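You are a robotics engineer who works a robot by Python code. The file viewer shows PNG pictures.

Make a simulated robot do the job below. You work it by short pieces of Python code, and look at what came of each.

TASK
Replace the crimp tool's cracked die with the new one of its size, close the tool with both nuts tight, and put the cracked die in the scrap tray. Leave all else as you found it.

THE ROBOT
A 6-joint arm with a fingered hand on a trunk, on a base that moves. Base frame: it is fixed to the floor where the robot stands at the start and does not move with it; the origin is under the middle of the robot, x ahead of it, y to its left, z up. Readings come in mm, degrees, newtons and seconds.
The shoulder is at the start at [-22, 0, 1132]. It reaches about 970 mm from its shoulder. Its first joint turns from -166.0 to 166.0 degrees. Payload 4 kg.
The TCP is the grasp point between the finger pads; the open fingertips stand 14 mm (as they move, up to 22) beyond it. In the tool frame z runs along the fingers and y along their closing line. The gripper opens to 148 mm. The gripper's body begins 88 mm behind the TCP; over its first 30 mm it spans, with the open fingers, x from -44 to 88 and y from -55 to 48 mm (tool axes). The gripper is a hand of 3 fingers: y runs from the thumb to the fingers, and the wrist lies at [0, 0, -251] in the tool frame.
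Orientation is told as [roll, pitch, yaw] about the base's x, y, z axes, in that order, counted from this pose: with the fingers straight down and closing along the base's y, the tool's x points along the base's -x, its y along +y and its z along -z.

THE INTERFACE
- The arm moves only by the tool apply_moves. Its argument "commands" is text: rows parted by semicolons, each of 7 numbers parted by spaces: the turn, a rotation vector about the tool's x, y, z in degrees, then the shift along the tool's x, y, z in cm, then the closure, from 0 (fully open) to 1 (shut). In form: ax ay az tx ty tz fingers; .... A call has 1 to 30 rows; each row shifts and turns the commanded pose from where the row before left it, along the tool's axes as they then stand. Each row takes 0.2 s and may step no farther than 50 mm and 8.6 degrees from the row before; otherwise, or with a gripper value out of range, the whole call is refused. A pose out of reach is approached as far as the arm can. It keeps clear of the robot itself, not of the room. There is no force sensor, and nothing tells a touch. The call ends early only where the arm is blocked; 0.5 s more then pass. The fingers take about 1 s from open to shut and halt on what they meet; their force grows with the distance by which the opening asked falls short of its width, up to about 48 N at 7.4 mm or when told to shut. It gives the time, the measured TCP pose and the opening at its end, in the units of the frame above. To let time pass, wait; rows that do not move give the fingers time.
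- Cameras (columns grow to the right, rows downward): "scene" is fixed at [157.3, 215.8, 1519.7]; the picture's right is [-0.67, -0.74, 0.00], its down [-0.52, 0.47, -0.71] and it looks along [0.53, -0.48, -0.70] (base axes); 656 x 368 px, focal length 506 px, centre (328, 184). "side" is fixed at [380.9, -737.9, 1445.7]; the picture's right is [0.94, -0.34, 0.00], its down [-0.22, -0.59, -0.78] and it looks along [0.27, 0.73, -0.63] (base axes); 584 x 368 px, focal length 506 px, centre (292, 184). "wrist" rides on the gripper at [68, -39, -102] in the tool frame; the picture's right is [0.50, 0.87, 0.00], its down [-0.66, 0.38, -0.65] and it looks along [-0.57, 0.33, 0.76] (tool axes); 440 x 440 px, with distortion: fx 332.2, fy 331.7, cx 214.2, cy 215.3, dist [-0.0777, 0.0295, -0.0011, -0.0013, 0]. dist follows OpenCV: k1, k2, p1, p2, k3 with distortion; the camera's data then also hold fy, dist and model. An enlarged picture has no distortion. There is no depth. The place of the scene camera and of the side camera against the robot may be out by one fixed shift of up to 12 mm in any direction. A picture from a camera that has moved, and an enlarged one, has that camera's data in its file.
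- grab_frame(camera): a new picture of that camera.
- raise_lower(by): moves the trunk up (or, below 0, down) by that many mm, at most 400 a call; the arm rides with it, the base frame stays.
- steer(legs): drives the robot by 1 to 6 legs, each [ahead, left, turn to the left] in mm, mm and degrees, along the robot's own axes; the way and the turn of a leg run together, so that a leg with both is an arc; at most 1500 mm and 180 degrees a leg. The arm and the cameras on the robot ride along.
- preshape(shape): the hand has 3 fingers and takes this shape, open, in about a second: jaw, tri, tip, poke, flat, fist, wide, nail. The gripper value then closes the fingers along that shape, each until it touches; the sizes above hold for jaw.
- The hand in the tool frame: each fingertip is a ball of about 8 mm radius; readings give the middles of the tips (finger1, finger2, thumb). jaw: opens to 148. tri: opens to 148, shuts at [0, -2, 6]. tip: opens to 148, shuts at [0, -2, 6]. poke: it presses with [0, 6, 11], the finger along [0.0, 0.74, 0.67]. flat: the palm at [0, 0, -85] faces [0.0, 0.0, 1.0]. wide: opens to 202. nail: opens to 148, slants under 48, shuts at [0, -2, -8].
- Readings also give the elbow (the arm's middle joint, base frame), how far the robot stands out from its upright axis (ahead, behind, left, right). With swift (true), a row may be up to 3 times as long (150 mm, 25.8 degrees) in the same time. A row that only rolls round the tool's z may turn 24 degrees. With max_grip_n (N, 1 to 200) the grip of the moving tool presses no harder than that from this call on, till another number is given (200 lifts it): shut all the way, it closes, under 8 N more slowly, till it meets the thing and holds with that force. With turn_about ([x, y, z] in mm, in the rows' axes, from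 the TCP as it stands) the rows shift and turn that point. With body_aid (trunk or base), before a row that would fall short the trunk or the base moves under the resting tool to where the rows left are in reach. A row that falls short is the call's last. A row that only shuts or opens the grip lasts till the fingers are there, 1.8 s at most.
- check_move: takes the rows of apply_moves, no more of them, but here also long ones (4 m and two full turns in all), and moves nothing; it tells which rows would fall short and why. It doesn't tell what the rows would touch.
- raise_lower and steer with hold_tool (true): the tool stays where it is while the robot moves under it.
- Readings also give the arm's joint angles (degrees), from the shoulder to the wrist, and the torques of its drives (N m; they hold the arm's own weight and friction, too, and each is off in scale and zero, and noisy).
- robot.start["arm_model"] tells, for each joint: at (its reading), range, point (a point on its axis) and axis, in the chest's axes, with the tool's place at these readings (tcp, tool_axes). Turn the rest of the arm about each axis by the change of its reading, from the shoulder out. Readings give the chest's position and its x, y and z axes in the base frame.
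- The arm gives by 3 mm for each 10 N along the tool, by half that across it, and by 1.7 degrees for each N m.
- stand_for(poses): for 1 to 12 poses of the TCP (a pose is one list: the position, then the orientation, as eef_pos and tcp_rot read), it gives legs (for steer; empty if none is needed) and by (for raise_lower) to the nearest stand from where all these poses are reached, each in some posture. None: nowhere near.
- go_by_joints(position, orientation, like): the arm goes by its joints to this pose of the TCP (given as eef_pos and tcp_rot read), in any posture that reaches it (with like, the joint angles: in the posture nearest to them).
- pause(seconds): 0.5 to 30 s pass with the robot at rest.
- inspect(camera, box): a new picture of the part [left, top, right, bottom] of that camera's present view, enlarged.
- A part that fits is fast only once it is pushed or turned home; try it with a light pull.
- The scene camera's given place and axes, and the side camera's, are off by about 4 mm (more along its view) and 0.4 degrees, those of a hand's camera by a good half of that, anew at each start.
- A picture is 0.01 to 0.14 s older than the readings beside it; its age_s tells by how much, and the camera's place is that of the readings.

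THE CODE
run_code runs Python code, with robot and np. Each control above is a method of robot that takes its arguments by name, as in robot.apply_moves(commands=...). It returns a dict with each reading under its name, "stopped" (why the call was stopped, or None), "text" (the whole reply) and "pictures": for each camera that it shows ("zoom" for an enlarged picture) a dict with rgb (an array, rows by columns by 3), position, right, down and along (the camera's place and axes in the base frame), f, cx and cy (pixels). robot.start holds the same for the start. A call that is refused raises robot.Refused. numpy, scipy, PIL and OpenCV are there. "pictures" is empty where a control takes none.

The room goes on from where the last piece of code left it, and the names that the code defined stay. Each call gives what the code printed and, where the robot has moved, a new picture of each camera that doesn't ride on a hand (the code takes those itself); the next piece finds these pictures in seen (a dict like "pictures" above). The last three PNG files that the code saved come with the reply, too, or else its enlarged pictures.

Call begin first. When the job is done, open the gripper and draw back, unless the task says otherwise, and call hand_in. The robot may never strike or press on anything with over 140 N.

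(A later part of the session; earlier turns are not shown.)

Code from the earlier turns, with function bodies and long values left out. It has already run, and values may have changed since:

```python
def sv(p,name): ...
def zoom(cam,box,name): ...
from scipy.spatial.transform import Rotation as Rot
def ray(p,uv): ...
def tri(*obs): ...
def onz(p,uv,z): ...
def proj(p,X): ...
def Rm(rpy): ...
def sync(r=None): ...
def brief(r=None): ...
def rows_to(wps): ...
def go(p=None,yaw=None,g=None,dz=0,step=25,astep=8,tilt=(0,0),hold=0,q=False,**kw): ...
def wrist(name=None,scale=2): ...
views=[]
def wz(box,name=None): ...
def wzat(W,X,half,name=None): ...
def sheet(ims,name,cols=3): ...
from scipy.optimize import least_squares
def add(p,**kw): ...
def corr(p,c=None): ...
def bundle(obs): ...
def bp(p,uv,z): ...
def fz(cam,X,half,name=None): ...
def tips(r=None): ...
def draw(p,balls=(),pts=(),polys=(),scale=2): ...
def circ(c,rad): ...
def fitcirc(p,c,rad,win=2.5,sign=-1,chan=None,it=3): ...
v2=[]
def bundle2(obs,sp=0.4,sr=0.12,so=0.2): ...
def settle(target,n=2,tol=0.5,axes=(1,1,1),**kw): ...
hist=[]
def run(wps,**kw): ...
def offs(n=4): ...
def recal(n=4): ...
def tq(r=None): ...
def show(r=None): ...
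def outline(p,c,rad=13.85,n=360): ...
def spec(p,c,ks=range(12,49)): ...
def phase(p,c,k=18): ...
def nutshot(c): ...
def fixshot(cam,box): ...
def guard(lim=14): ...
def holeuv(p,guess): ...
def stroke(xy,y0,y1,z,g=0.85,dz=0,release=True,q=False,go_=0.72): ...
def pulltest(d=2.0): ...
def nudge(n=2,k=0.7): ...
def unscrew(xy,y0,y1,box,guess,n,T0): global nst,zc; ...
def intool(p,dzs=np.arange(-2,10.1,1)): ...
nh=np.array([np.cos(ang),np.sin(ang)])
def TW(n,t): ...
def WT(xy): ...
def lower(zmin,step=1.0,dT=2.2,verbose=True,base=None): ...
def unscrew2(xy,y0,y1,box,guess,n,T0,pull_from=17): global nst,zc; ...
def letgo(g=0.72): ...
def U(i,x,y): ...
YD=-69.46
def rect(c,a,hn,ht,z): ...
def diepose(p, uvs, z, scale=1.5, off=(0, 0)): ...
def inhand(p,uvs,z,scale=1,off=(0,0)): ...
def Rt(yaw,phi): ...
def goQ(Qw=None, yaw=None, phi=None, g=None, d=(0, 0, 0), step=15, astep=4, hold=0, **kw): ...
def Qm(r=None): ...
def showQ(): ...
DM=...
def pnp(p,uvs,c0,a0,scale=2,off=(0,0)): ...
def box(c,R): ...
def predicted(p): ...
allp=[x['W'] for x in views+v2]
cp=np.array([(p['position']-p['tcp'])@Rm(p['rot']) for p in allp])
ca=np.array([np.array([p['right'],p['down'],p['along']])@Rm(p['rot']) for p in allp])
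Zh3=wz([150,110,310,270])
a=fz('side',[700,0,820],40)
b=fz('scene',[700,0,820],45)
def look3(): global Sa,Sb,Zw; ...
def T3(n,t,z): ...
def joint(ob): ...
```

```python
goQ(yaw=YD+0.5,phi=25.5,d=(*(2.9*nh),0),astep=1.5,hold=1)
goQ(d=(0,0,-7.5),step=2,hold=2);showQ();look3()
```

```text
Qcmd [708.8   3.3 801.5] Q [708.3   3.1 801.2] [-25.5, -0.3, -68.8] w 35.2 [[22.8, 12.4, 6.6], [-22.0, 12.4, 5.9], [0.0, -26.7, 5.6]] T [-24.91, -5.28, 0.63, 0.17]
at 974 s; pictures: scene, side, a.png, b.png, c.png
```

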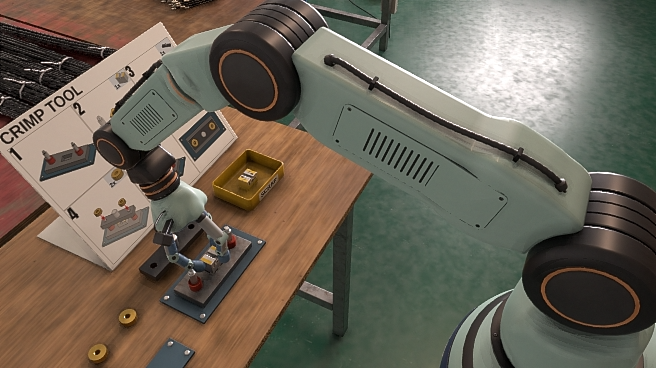

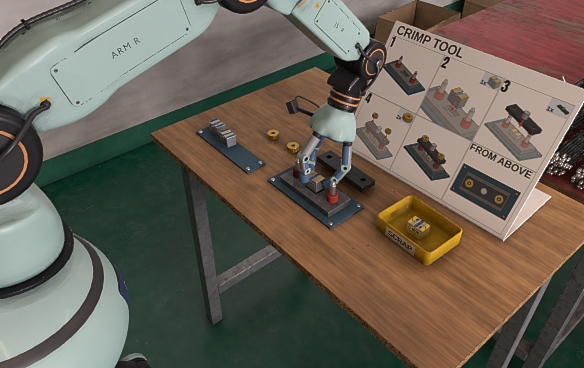

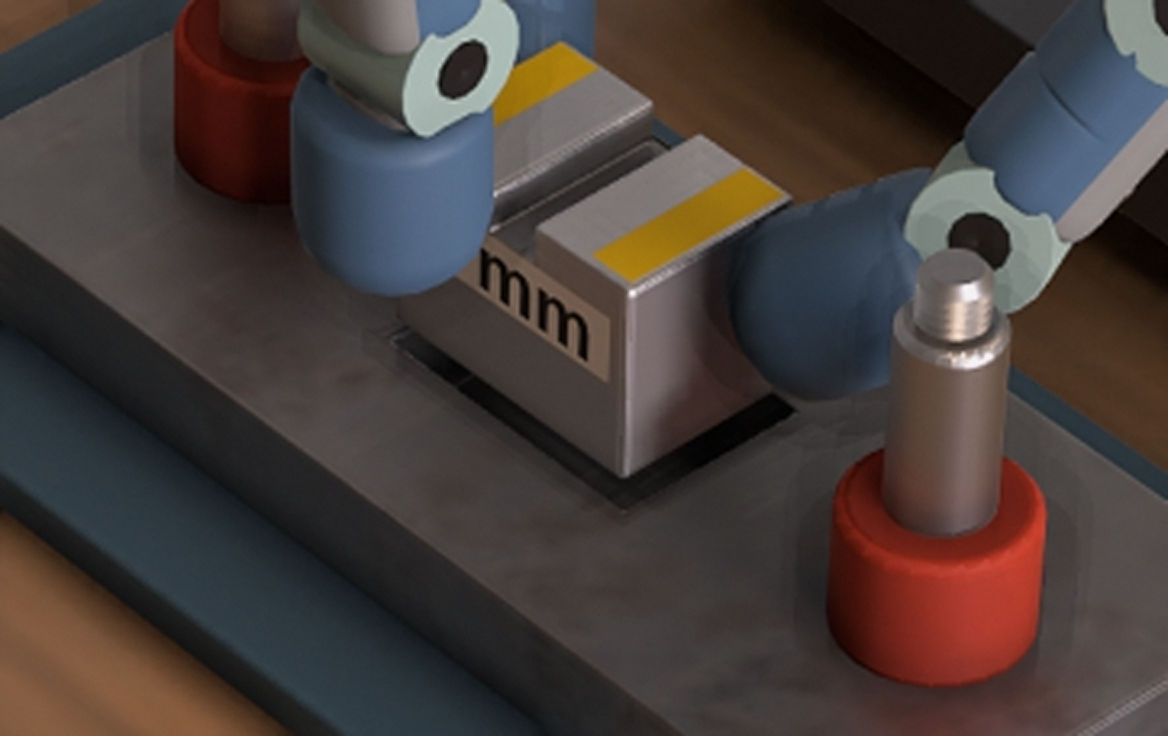

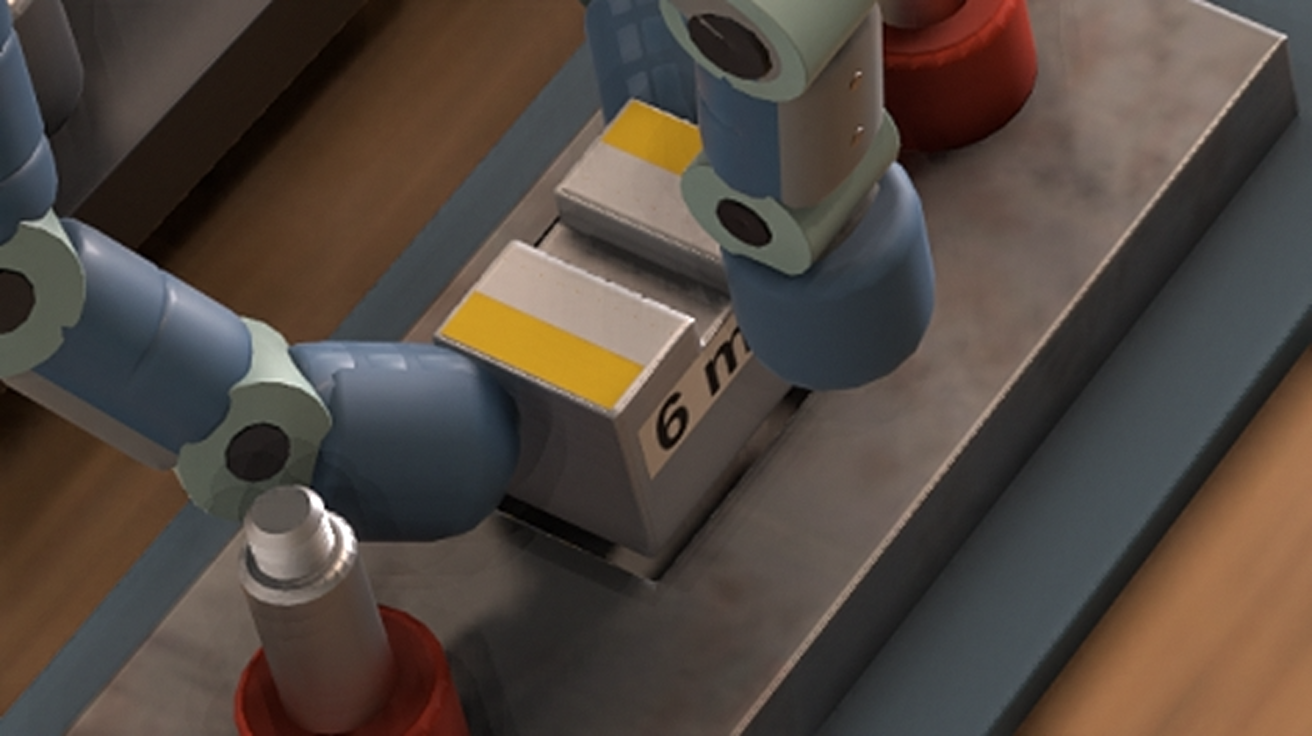

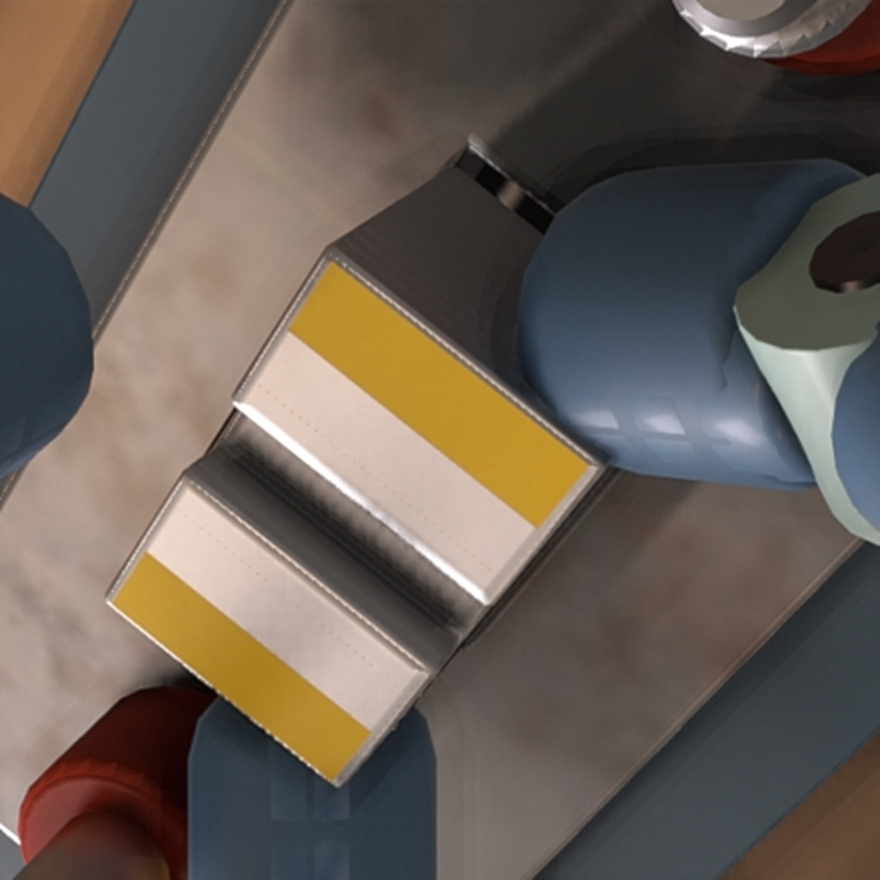

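```python
x=joint([(Sa,{'pb':(391,343),'pa':(624,516),'pd':(798,411),'sR':(955,267),'a':(629,292),'d':(793,198),'c':(560,41),'A':(625,479)}),
 (Sb,{'pb':(655,586),'sL':(281,510),'c':(434,337),'b':(614,414),'d':(633,97),'B':(650,558)}),
 (Zw,{'pb':(469,135),'a':(105,601),'b':(329,248),'c':(608,464),'d':(338,789),'B':(455,164)})])
if max(abs(x[0]),abs(x[1]))<1.0:
    ims=[]
    for i in range(7):
        goQ(d=(0,0,-1),hold=1);showQ();ims.append(wz([150,100,310,260]))
        if tq()[1]>-21.5: break
    look3();sheet(ims,'c.png',4)
```

```text
top n,t,z [ -0.631   0.148 812.854] tilt n,t [-0.241 -0.498] yaw err 0.7044232849017841 bottom [-0.388  0.034] 785.1553194892316 pocket [ 12.992  18.784 830.036] rms 0.262944648491357 shifts [  5.573  11.35   -3.01    9.54   -2.732 -11.248   0.393   0.992  -0.795]
Qcmd [708.8   3.3 800.5] Q [708.3   3.  800.7] [-25.5, -0.3, -68.8] w 35.2 [[22.8, 12.4, 6.6], [-22.0, 12.4, 5.9], [0.0, -26.7, 5.6]] T [-24.29, -6.06, 0.65, 0.1]
Qcmd [708.8   3.3 799.5] Q [708.5   3.  799.3] [-25.5, -0.3, -68.8] w 35.2 [[22.8, 12.4, 6.6], [-22.0, 12.4, 5.9], [0.0, -26.7, 5.6]] T [-24.54, -6.19, 0.63, 0.09]
Qcmd [708.8   3.3 798.5] Q [707.9   3.4 799.2] [-25.5, -0.3, -68.8] w 35.2 [[22.8, 12.4, 6.6], [-22.0, 12.4, 5.9], [0.0, -26.7, 5.6]] T [-24.3, -5.43, 0.55, 0.11]
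Qcmd [708.8   3.3 797.5] Q [708.4   2.9 797.3] [-25.5, -0.3, -68.8] w 35.2 [[22.8, 12.4, 6.6], [-22.6, 13.4, 5.1], [0.0, -26.7, 5.6]] T [-23.69, -6.08, 0.71, 0.16]
Qcmd [708.8   3.3 796.5] Q [708.3   2.9 797.3] [-25.5, -0.3, -68.8] w 35.2 [[22.8, 12.4, 6.6], [-22.6, 13.4, 5.1], [0.0, -26.7, 5.6]] T [-23.97, -5.63, 0.69, 0.16]
Qcmd [708.8   3.3 795.5] Q [707.9   3.8 796.9] [-25.4, -0.3, -69.0] w 35.2 [[22.8, 12.4, 6.6], [-22.6, 13.4, 5.1], [0.0, -26.7, 5.6]] T [-23.37, -4.63, 0.69, 0.1]
Qcmd [708.8   3.3 794.5] Q [707.8   2.9 795.4] [-25.4, -0.2, -69.0] w 35.2 [[22.8, 12.4, 6.6], [-21.7, 12.9, 5.2], [0.0, -26.7, 5.6]] T [-20.7, -4.25, 1.02, 0.06]
at 978 s; pictures: scene, side, a.png, b.png, c.png
```

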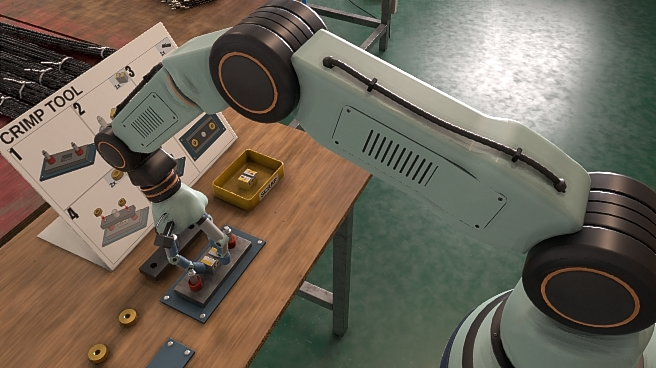

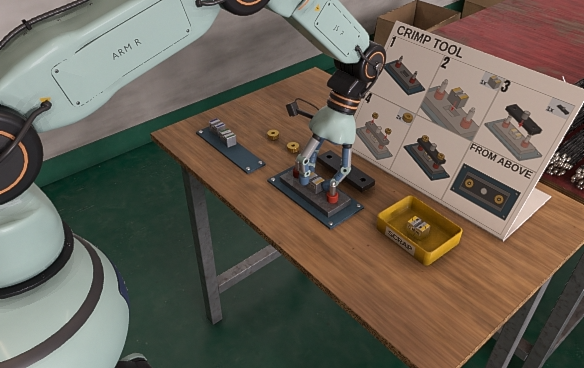

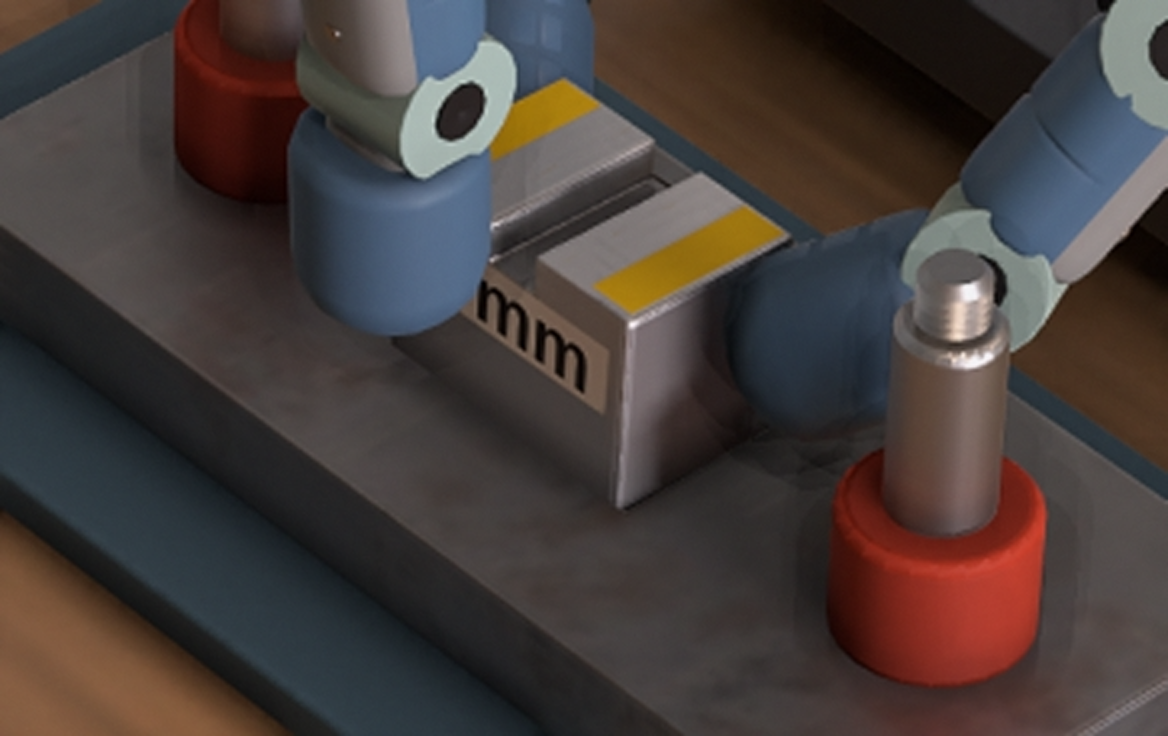

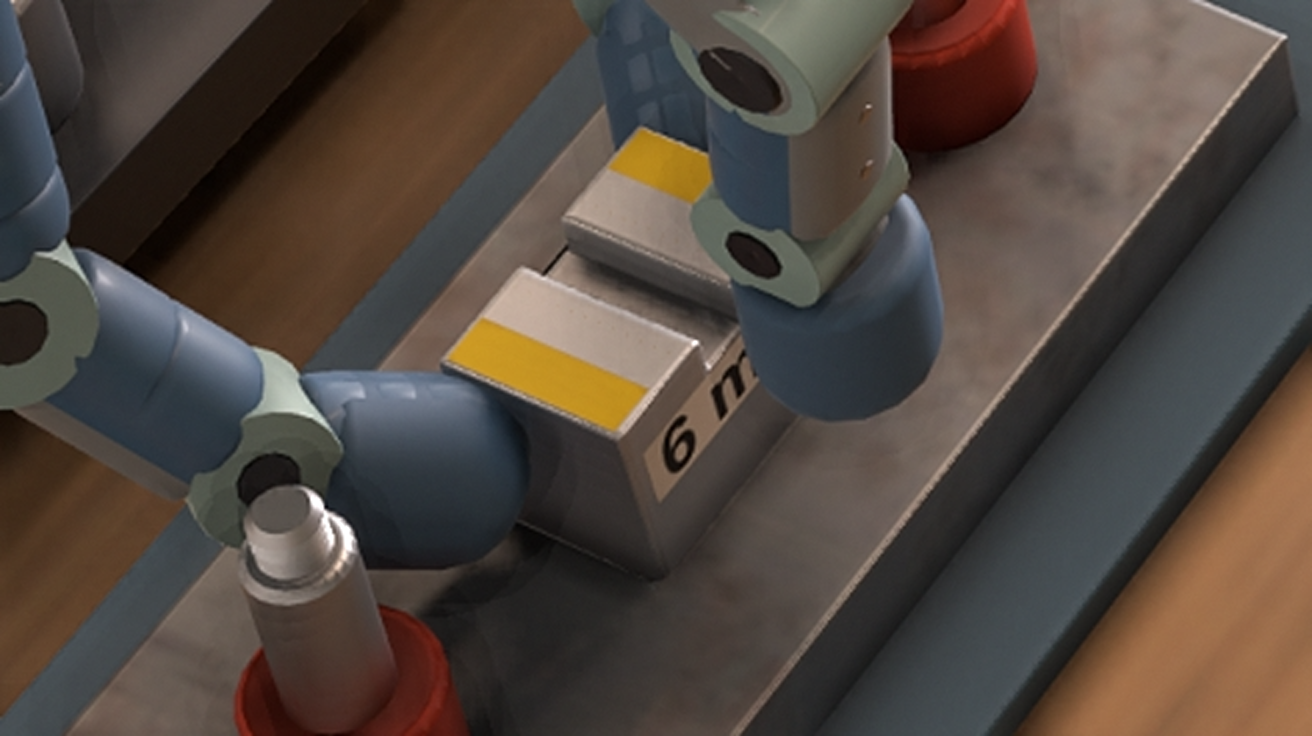

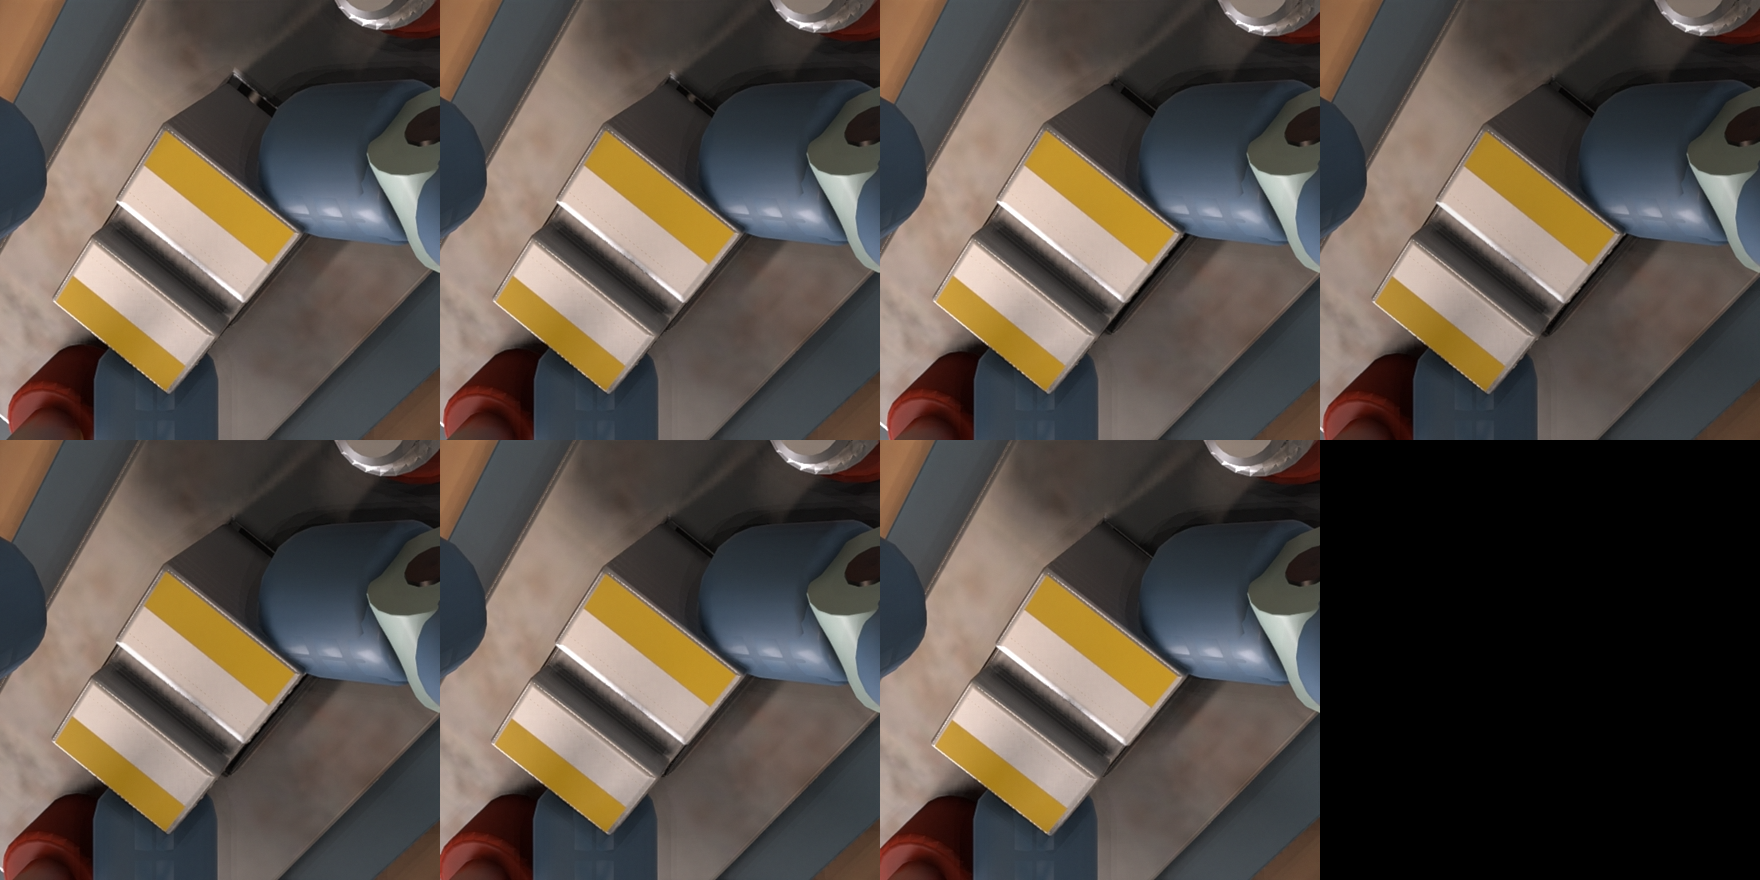

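```python
goQ(d=(0,0,2),step=1,hold=1);showQ()
goQ(d=(*(1.0*nh),0),yaw=YD+0.1,hold=1);showQ()
ims=[wz([150,100,310,260])]
for i in range(7):
    goQ(d=(0,0,-1),hold=1);showQ();ims.append(wz([150,100,310,260]))
    if tq()[1]>-21.5: break
look3();sheet(ims,'c.png',4)
```

```text
Qcmd [708.8   3.3 796.5] Q [708.1   3.  795.4] [-25.4, -0.2, -69.0] w 35.2 [[22.2, 12.7, 6.5], [-22.7, 13.1, 6.0], [0.0, -26.7, 5.6]] T [-22.81, -5.0, 0.79, 0.11]
Qcmd [709.7   3.6 796.5] Q [708.    2.8 795.7] [-25.5, -0.1, -69.3] w 35.2 [[22.9, 13.2, 5.5], [-22.7, 13.1, 6.0], [0.0, -26.7, 5.6]] T [-24.95, -5.66, 0.71, 0.18]
Qcmd [709.7   3.6 795.5] Q [709.3   4.2 796.4] [-25.5, -0.1, -69.3] w 35.2 [[22.9, 13.2, 5.5], [-22.7, 13.1, 6.0], [0.0, -26.7, 5.6]] T [-24.68, -5.96, 0.6, 0.16]
Qcmd [709.7   3.6 794.5] Q [709.9   3.1 795.1] [-25.5, 0.0, -69.3] w 35.2 [[22.9, 13.2, 5.5], [-22.7, 13.1, 6.0], [0.0, -26.7, 5.6]] T [-24.28, -6.22, 0.69, 0.14]
Qcmd [709.7   3.6 793.5] Q [709.6   3.9 794.4] [-25.5, 0.0, -69.3] w 35.2 [[22.9, 13.2, 5.5], [-22.7, 13.1, 6.0], [0.0, -26.7, 5.6]] T [-24.32, -6.1, 0.69, 0.13]
Qcmd [709.7   3.6 792.5] Q [708.8   3.3 793.7] [-25.5, 0.0, -69.3] w 35.2 [[22.9, 13.2, 5.5], [-22.7, 13.1, 6.0], [0.0, -26.7, 5.6]] T [-24.38, -5.95, 0.63, 0.21]
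Qcmd [709.7   3.6 791.5] Q [708.9   3.3 793.2] [-25.5, 0.0, -69.3] w 35.2 [[22.9, 13.2, 5.5], [-22.7, 13.1, 6.0], [0.0, -26.7, 5.6]] T [-24.71, -5.83, 0.64, 0.21]
Qcmd [709.7   3.6 790.5] Q [709.    3.9 790.9] [-25.5, 0.0, -69.3] w 35.2 [[22.9, 13.2, 5.5], [-22.7, 13.1, 6.0], [0.0, -26.7, 5.6]] T [-24.34, -5.83, 0.73, 0.17]
Qcmd [709.7   3.6 789.5] Q [708.1   3.7 790.8] [-25.5, 0.0, -69.3] w 35.2 [[22.9, 13.2, 5.5], [-22.7, 13.1, 6.0], [0.0, -26.7, 5.6]] T [-23.91, -6.14, 0.58, 0.12]
at 983 s; pictures: scene, side, a.png, b.png, c.png
```

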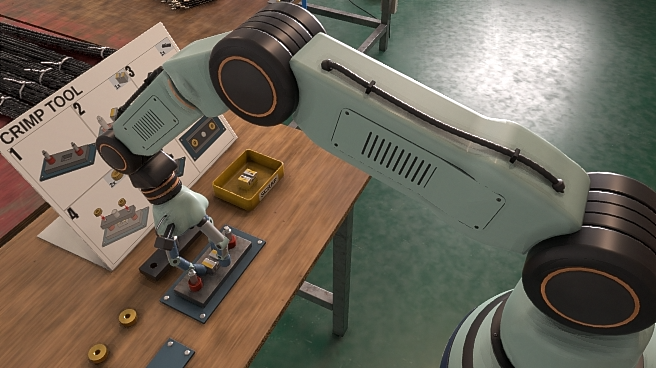

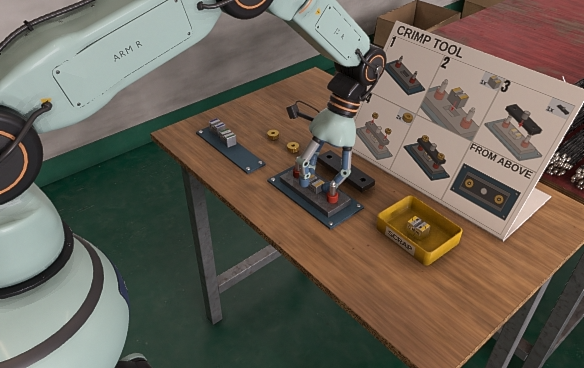

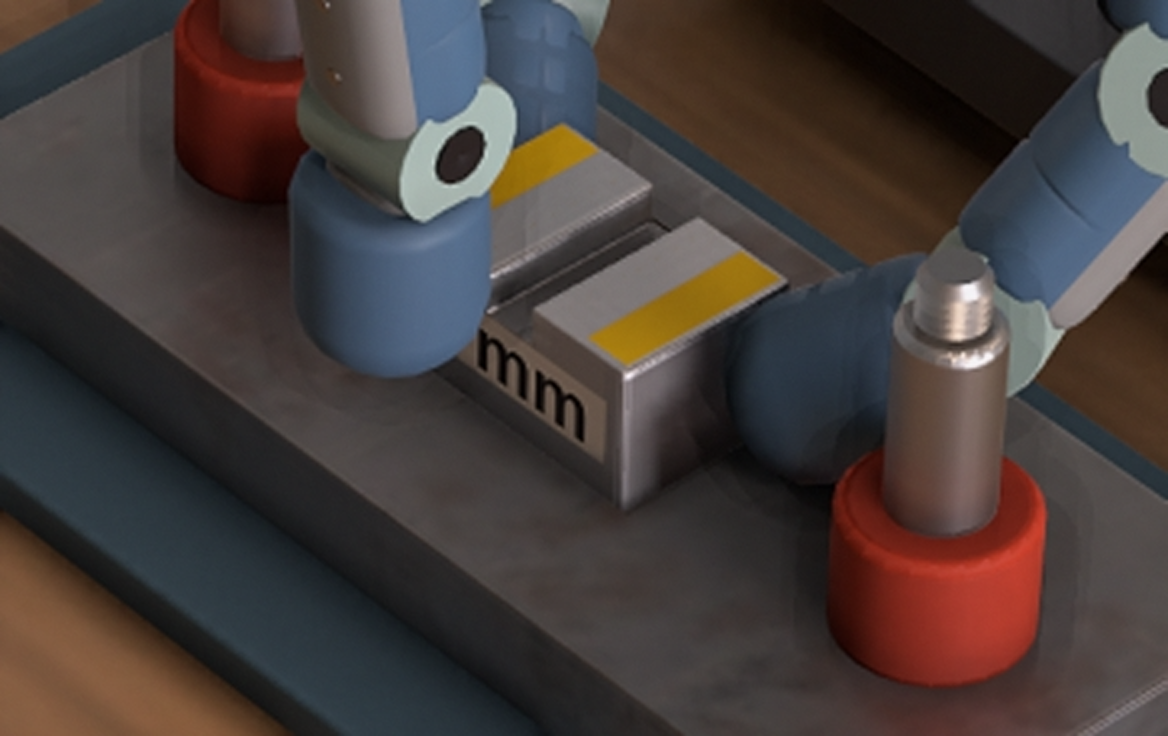

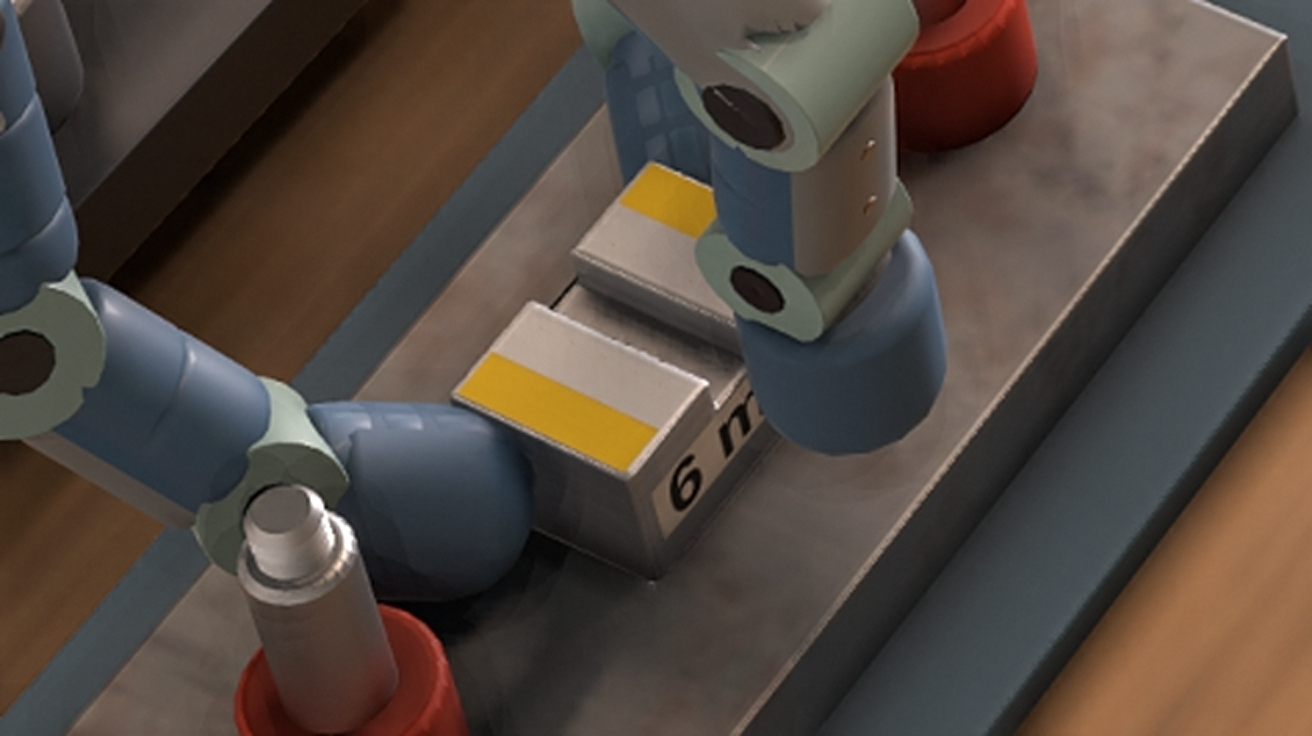

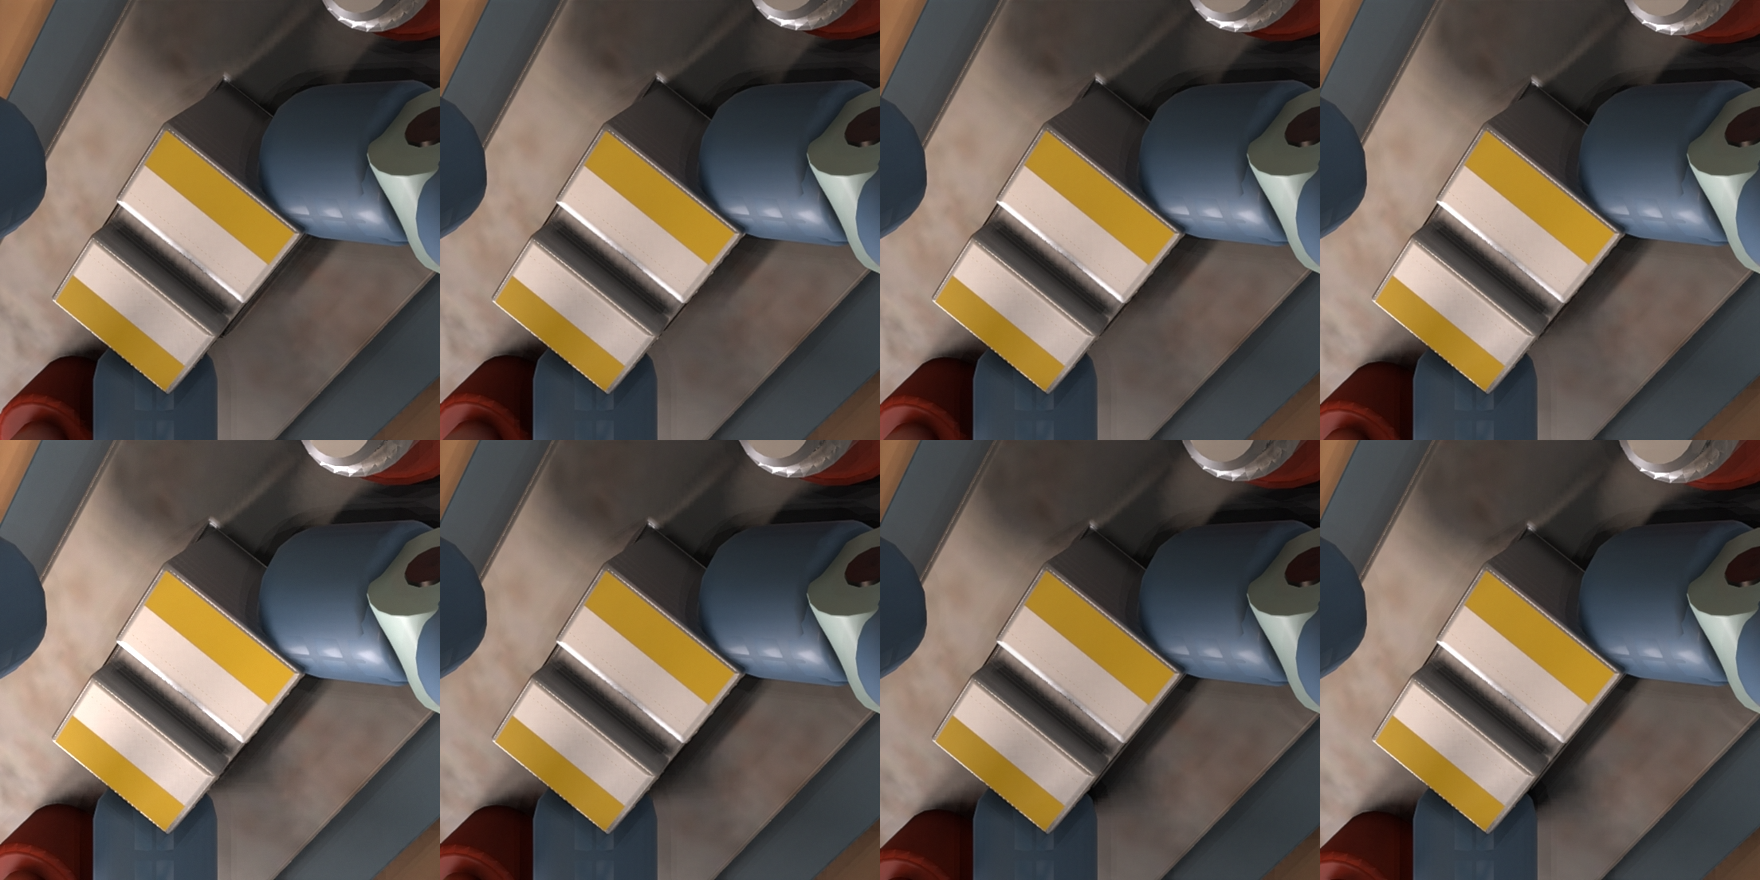

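```python
for i in range(3):
    goQ(d=(0,0,-1),hold=1);showQ()
    if tq()[1]>-22.8: break
goQ(d=(0,0,0.8),hold=1)
goQ(g=0.72,hold=3);showQ();goQ(g=0.66,hold=4);showQ()
goQ(d=(0,0,20),step=3);goQ(d=(0,0,45),step=6);showQ()
goQ(phi=0,astep=4,d=(0,0,10));goQ(g=0.3,hold=3)
Sa2=fz('side',[700,0,792],19);Sb2=fz('scene',[700,0,792],22)
sheet([Sa2,Sb2],'a.png',2)
W=wrist();Zn=wzat(W,[700,0,795],55);sheet([draw(Zn,polys=[rect([700,0],20.54,12,18,797)])],'b.png',1)
```

```text
Qcmd [709.7   3.6 788.5] Q [709.7   2.8 789.3] [-25.4, -0.2, -69.3] w 35.2 [[22.1, 13.0, 6.6], [-22.7, 13.1, 6.0], [0.0, -26.7, 5.6]] T [-23.58, -4.41, 0.33, 0.13]
Qcmd [709.7   3.6 787.5] Q [709.6   2.6 789.1] [-25.5, -0.2, -69.4] w 35.2 [[22.1, 13.0, 6.6], [-21.5, 13.8, 6.5], [0.0, -26.7, 5.6]] T [-22.04, -5.23, 0.4, 0.22]
Qcmd [709.7   3.6 788.3] Q [709.3   2.4 789.1] [-25.4, -0.4, -69.4] w 40.6 [[22.2, 13.5, 4.9], [-23.6, 14.1, 5.3], [-0.6, -28.6, 6.0]] T [-24.43, -6.61, 0.23, 0.16]
Qcmd [709.7   3.6 788.3] Q [707.    3.2 789.9] [-25.5, -0.2, -69.3] w 48.4 [[22.7, 14.9, 4.3], [-23.0, 16.1, 4.8], [0.2, -32.7, 6.8]] T [-24.29, -7.19, -0.56, 0.16]
Qcmd [709.7   3.6 853.3] Q [708.3   3.6 854.7] [-25.3, -0.2, -69.4] w 50.5 [[27.9, 15.3, 5.2], [-27.8, 17.2, 5.7], [0.2, -32.7, 6.8]] T [-22.01, -6.28, 0.61, 0.07]
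at 995 s; pictures: scene, side, a.png, b.png
```

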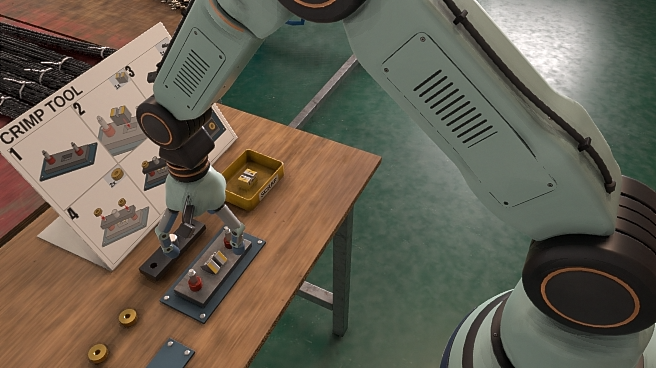

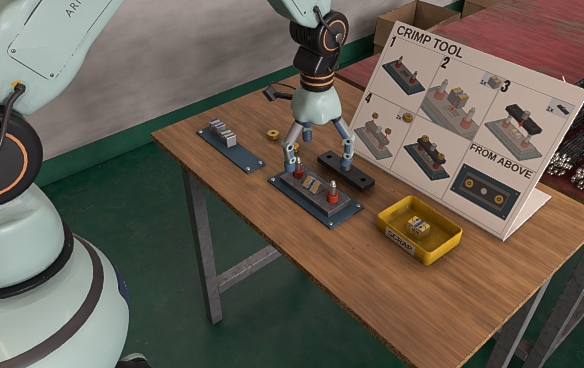

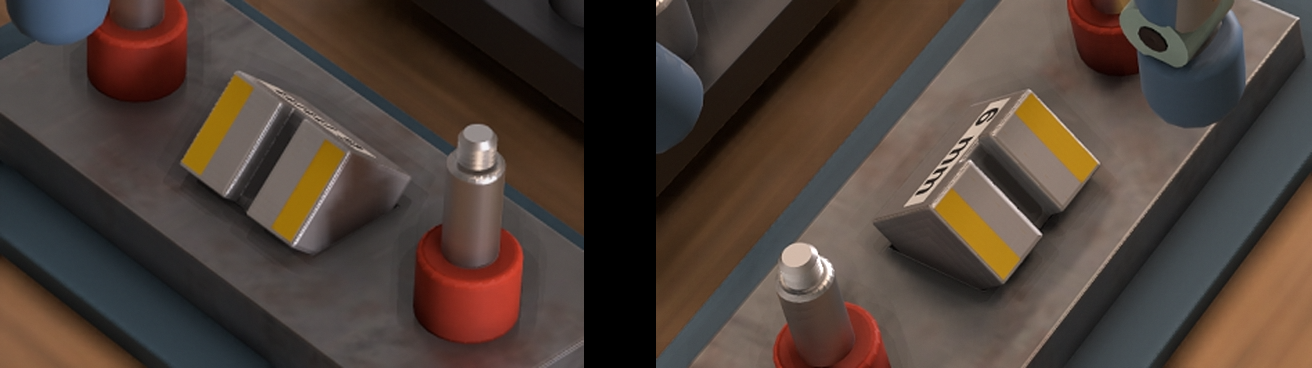

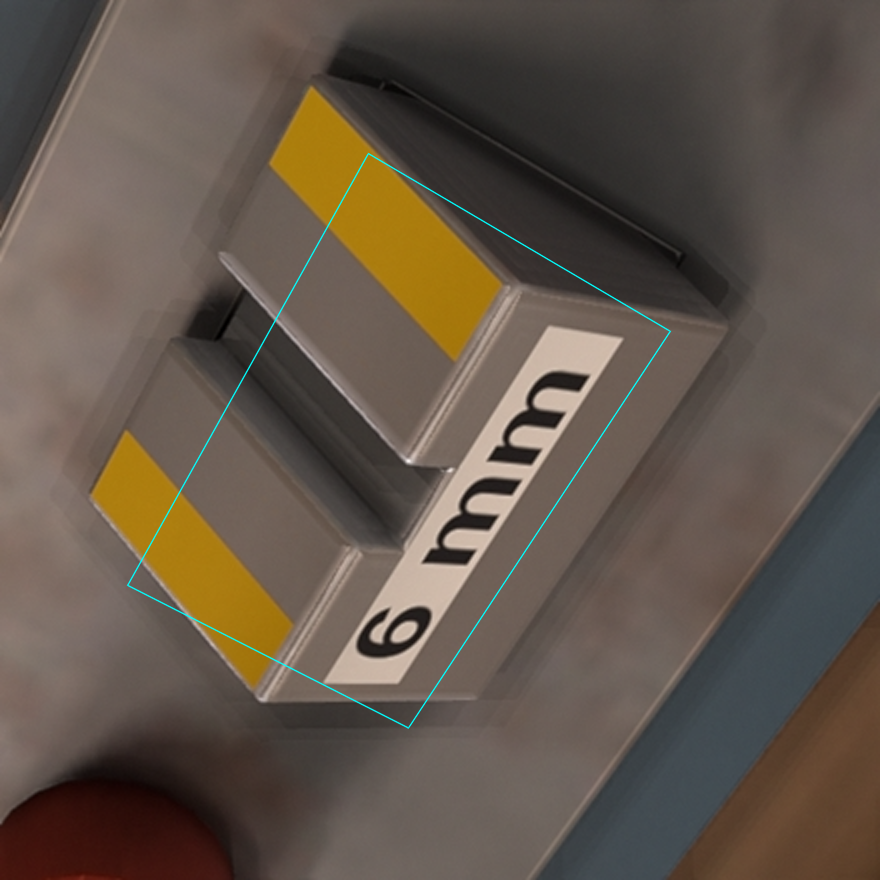

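```python
def pnp(p,uvs,c0,a0,scale=2,off=(0,0),t0=0):
    q=corr(p)
    def pose(x): return x[:3],Rot.from_euler('z',x[5],degrees=True).as_matrix()@Rot.from_euler('xy',x[3:5],degrees=True).as_matrix()
    def f(x):
        c,R=pose(x);return np.concatenate([proj(q,c+R@np.array(DM[k]))-((np.array(uv)-off+.5)/scale-.5) for k,uv in uvs.items()])
    s=least_squares(f,[*c0,0,t0,a0]);c,R=pose(s.x)
    print('top',WT(c),c[2],'tilt about n,t',s.x[3:5],'yaw',s.x[5],'res px',np.abs(s.fun).max())
    Rr=Rm(p['rot']);ct=(c-p['tcp'])@Rr
    return c,R,ct,Rr.T@R
dc,dR,_,_=pnp(Zn,{'a':(88,497),'b':(313,75),'c':(515,286),'d':(262,703),'C':(730,325),'D':(475,699)},[695,0,795],20.5,t0=-50)
x=joint([(Sa2,{'sR':(2*477,2*133),'a':(2*295,2*249),'b':(2*180,2*167),'c':(2*238,2*71),'d':(2*351,2*151),'D':(2*412,2*178)}),
 (Sb2,{'sL':(2*(796-656),2*255),'b':(2*(1004-656),2*288),'a':(2*(1102-656),2*164),'d':(2*(1029-656),2*88),'c':(2*(932-656),2*206),'C':(2*(873-656),2*222)}),
 (Zn,{'pb':(385,80),'pc':(685,255),'a':(88,497),'b':(313,75),'c':(515,286),'d':(262,703),'C':(730,325),'D':(475,699)})])
for k in 'abcdABCD': X=dc+dR@np.array(DM[k]);print(k,WT(X),X[2])
```

```text
top [-8.228 -0.716] 794.1395611661047 tilt about n,t [ -1.983 -46.544] yaw 21.3259308181516 res px 2.7450393862121416
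top n,t,z [-10.051  -0.464 795.356] tilt n,t [ -0.885 -47.412] yaw err 0.4648529593361988 bottom [10.343 -0.727] 776.6129883047423 pocket [ 12.684  18.949 828.597] rms 0.3303288352219909 shifts [ 2.469  4.651  4.65   2.428 -0.351 -0.465  1.572  0.391 -0.793]
a [-16.477 -18.52 ] 786.0677775406725
b [-16.073  16.867] 785.2252172517478
c [ 0.02  17.088] 802.2113447915369
d [ -0.384 -18.299] 803.0539050804616
A [  3.412 -19.196] 767.2334212213913
B [ 3.816 16.192] 766.3908609324666
C [19.909 16.413] 783.3769884722557
D [ 19.505 -18.975] 784.2195487611804
at 995 s; pictures: none, as the robot has not moved
```

```python
QG=T3(1.5,-0.5,794)
goQ(QG+[0,0,62],yaw=YD+0.5,phi=12,g=0.665,hold=3);hist.clear()
for dz in(56,50,45,41): goQ(QG+[0,0,dz],hold=1)
recal(4)
goQ(QG+[0,0,15],yaw=YD+0.5,step=4,hold=1);showQ();i0=wz([130,100,330,300])
goQ(QG+[0,0,6],step=2,hold=1);showQ();i1=wz([130,100,330,300])
goQ(QG,step=2,hold=1);showQ();i2=wz([130,100,330,300])
sheet([i0,i1,i2],'c.png')
a=fz('side',[700,0,797],22);b=fz('scene',[700,0,797],25);sheet([a,b],'a.png',2)
```

```text
recal [-0.613 -0.014  1.32 ] [-0.111  0.011  0.06 ]
Qcmd [701.6   0.1 809. ] Q [701.5   1.5 808.2] [-12.1, -0.1, -68.9] w 49.0 [[27.7, 16.0, 6.0], [-28.3, 16.5, 6.3], [-0.5, -31.8, 5.3]] T [-21.87, -5.15, 0.25, 0.19]
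Qcmd [701.6   0.1 800. ] Q [701.7   0.8 799.1] [-12.0, -0.1, -68.9] w 49.0 [[27.7, 16.0, 6.0], [-28.3, 16.5, 6.3], [-0.5, -31.8, 5.3]] T [-21.37, -5.08, 0.25, 0.21]
Qcmd [701.6   0.1 794. ] Q [702.2   1.  795. ] [-12.0, -0.1, -68.9] w 49.0 [[27.7, 16.0, 6.0], [-28.3, 16.5, 6.3], [-0.5, -31.8, 5.3]] T [-21.92, -5.25, 0.18, 0.17]
at 1003 s; pictures: scene, side, c.png, a.png
```

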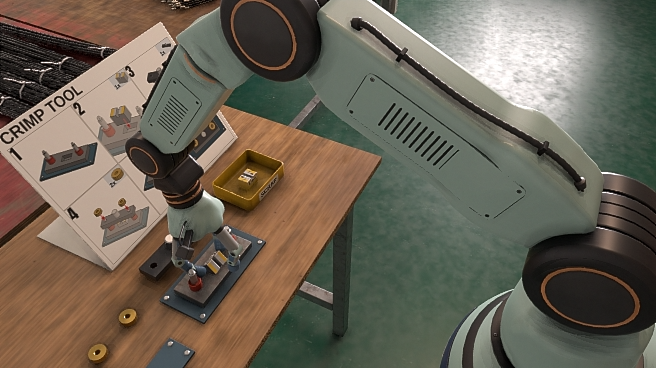

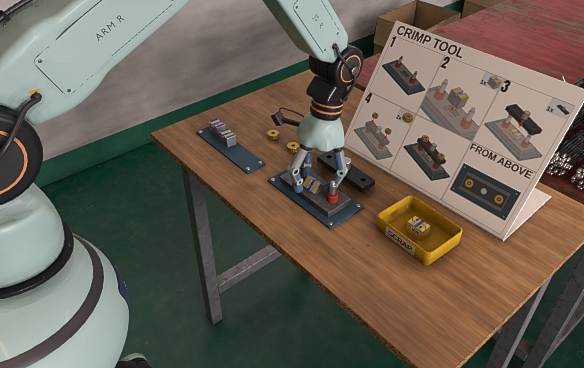

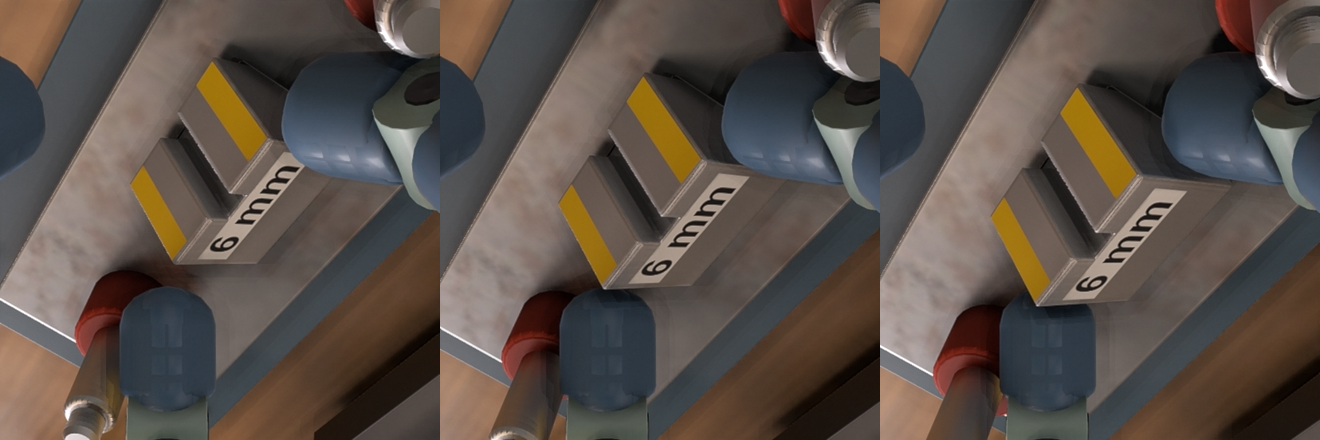

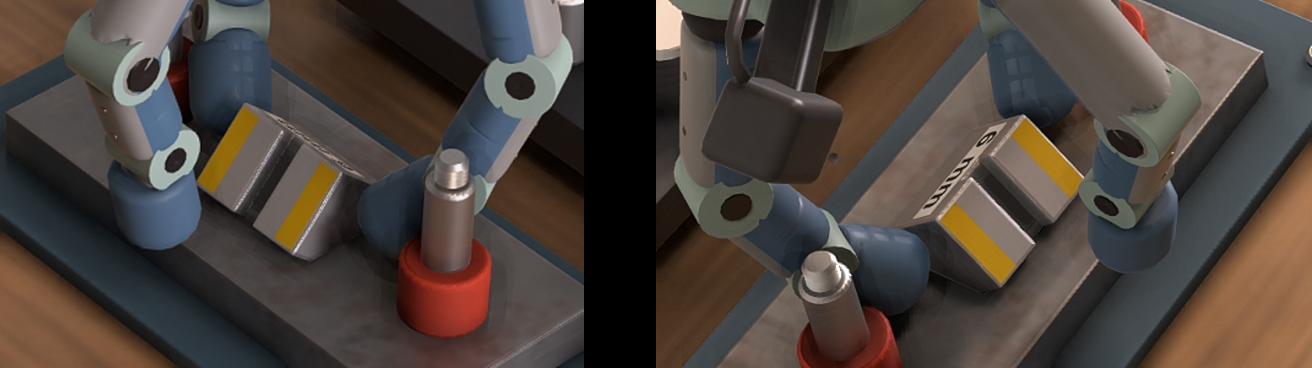

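```python
ims=[]
for g in(0.72,0.765):
    goQ(g=g,hold=4);showQ();ims.append(wz([130,100,330,300]))
for i in range(4):
    goQ(d=(0,0,2),step=1,hold=1);showQ();ims.append(wz([130,100,330,300]))
sheet(ims,'c.png')
a=fz('side',[700,0,797],22);b=fz('scene',[700,0,797],25);sheet([a,b],'a.png',2)
```

```text
Qcmd [701.6   0.1 794. ] Q [702.3   1.  795.1] [-12.0, -0.1, -68.9] w 41.5 [[24.8, 15.0, 6.1], [-25.5, 14.8, 6.0], [0.3, -29.1, 5.5]] T [-21.64, -4.87, 0.41, 0.14]
Qcmd [701.6   0.1 794. ] Q [702.2   1.  794.6] [-12.0, -0.1, -68.9] w 34.8 [[24.4, 14.9, 7.0], [-24.4, 14.7, 6.8], [-0.2, -26.3, 5.5]] T [-22.28, -5.59, 0.26, 0.12]
Qcmd [701.6   0.1 796. ] Q [702.1   0.7 796. ] [-12.0, -0.1, -68.9] w 35.5 [[23.7, 13.4, 6.1], [-24.3, 12.9, 6.6], [-0.2, -26.3, 5.5]] T [-22.61, -5.05, 0.34, 0.18]
Qcmd [701.6   0.1 798. ] Q [701.4   1.2 797.8] [-12.0, -0.1, -68.9] w 34.6 [[23.7, 12.2, 6.5], [-23.2, 12.3, 6.0], [-0.2, -26.3, 5.5]] T [-22.67, -5.56, 0.3, 0.19]
Qcmd [701.6   0.1 800. ] Q [701.9   0.9 798.9] [-12.0, -0.1, -68.9] w 35.1 [[24.0, 13.3, 6.2], [-23.2, 12.3, 6.0], [-0.2, -26.3, 5.5]] T [-22.9, -5.63, 0.39, 0.11]
Qcmd [701.6   0.1 802. ] Q [701.8   0.7 800.5] [-12.0, -0.1, -68.9] w 35.1 [[24.0, 13.3, 6.2], [-23.2, 12.3, 6.0], [-0.2, -26.3, 5.5]] T [-22.59, -5.26, 0.42, 0.1]
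at 1011 s; pictures: scene, side, c.png, a.png
```

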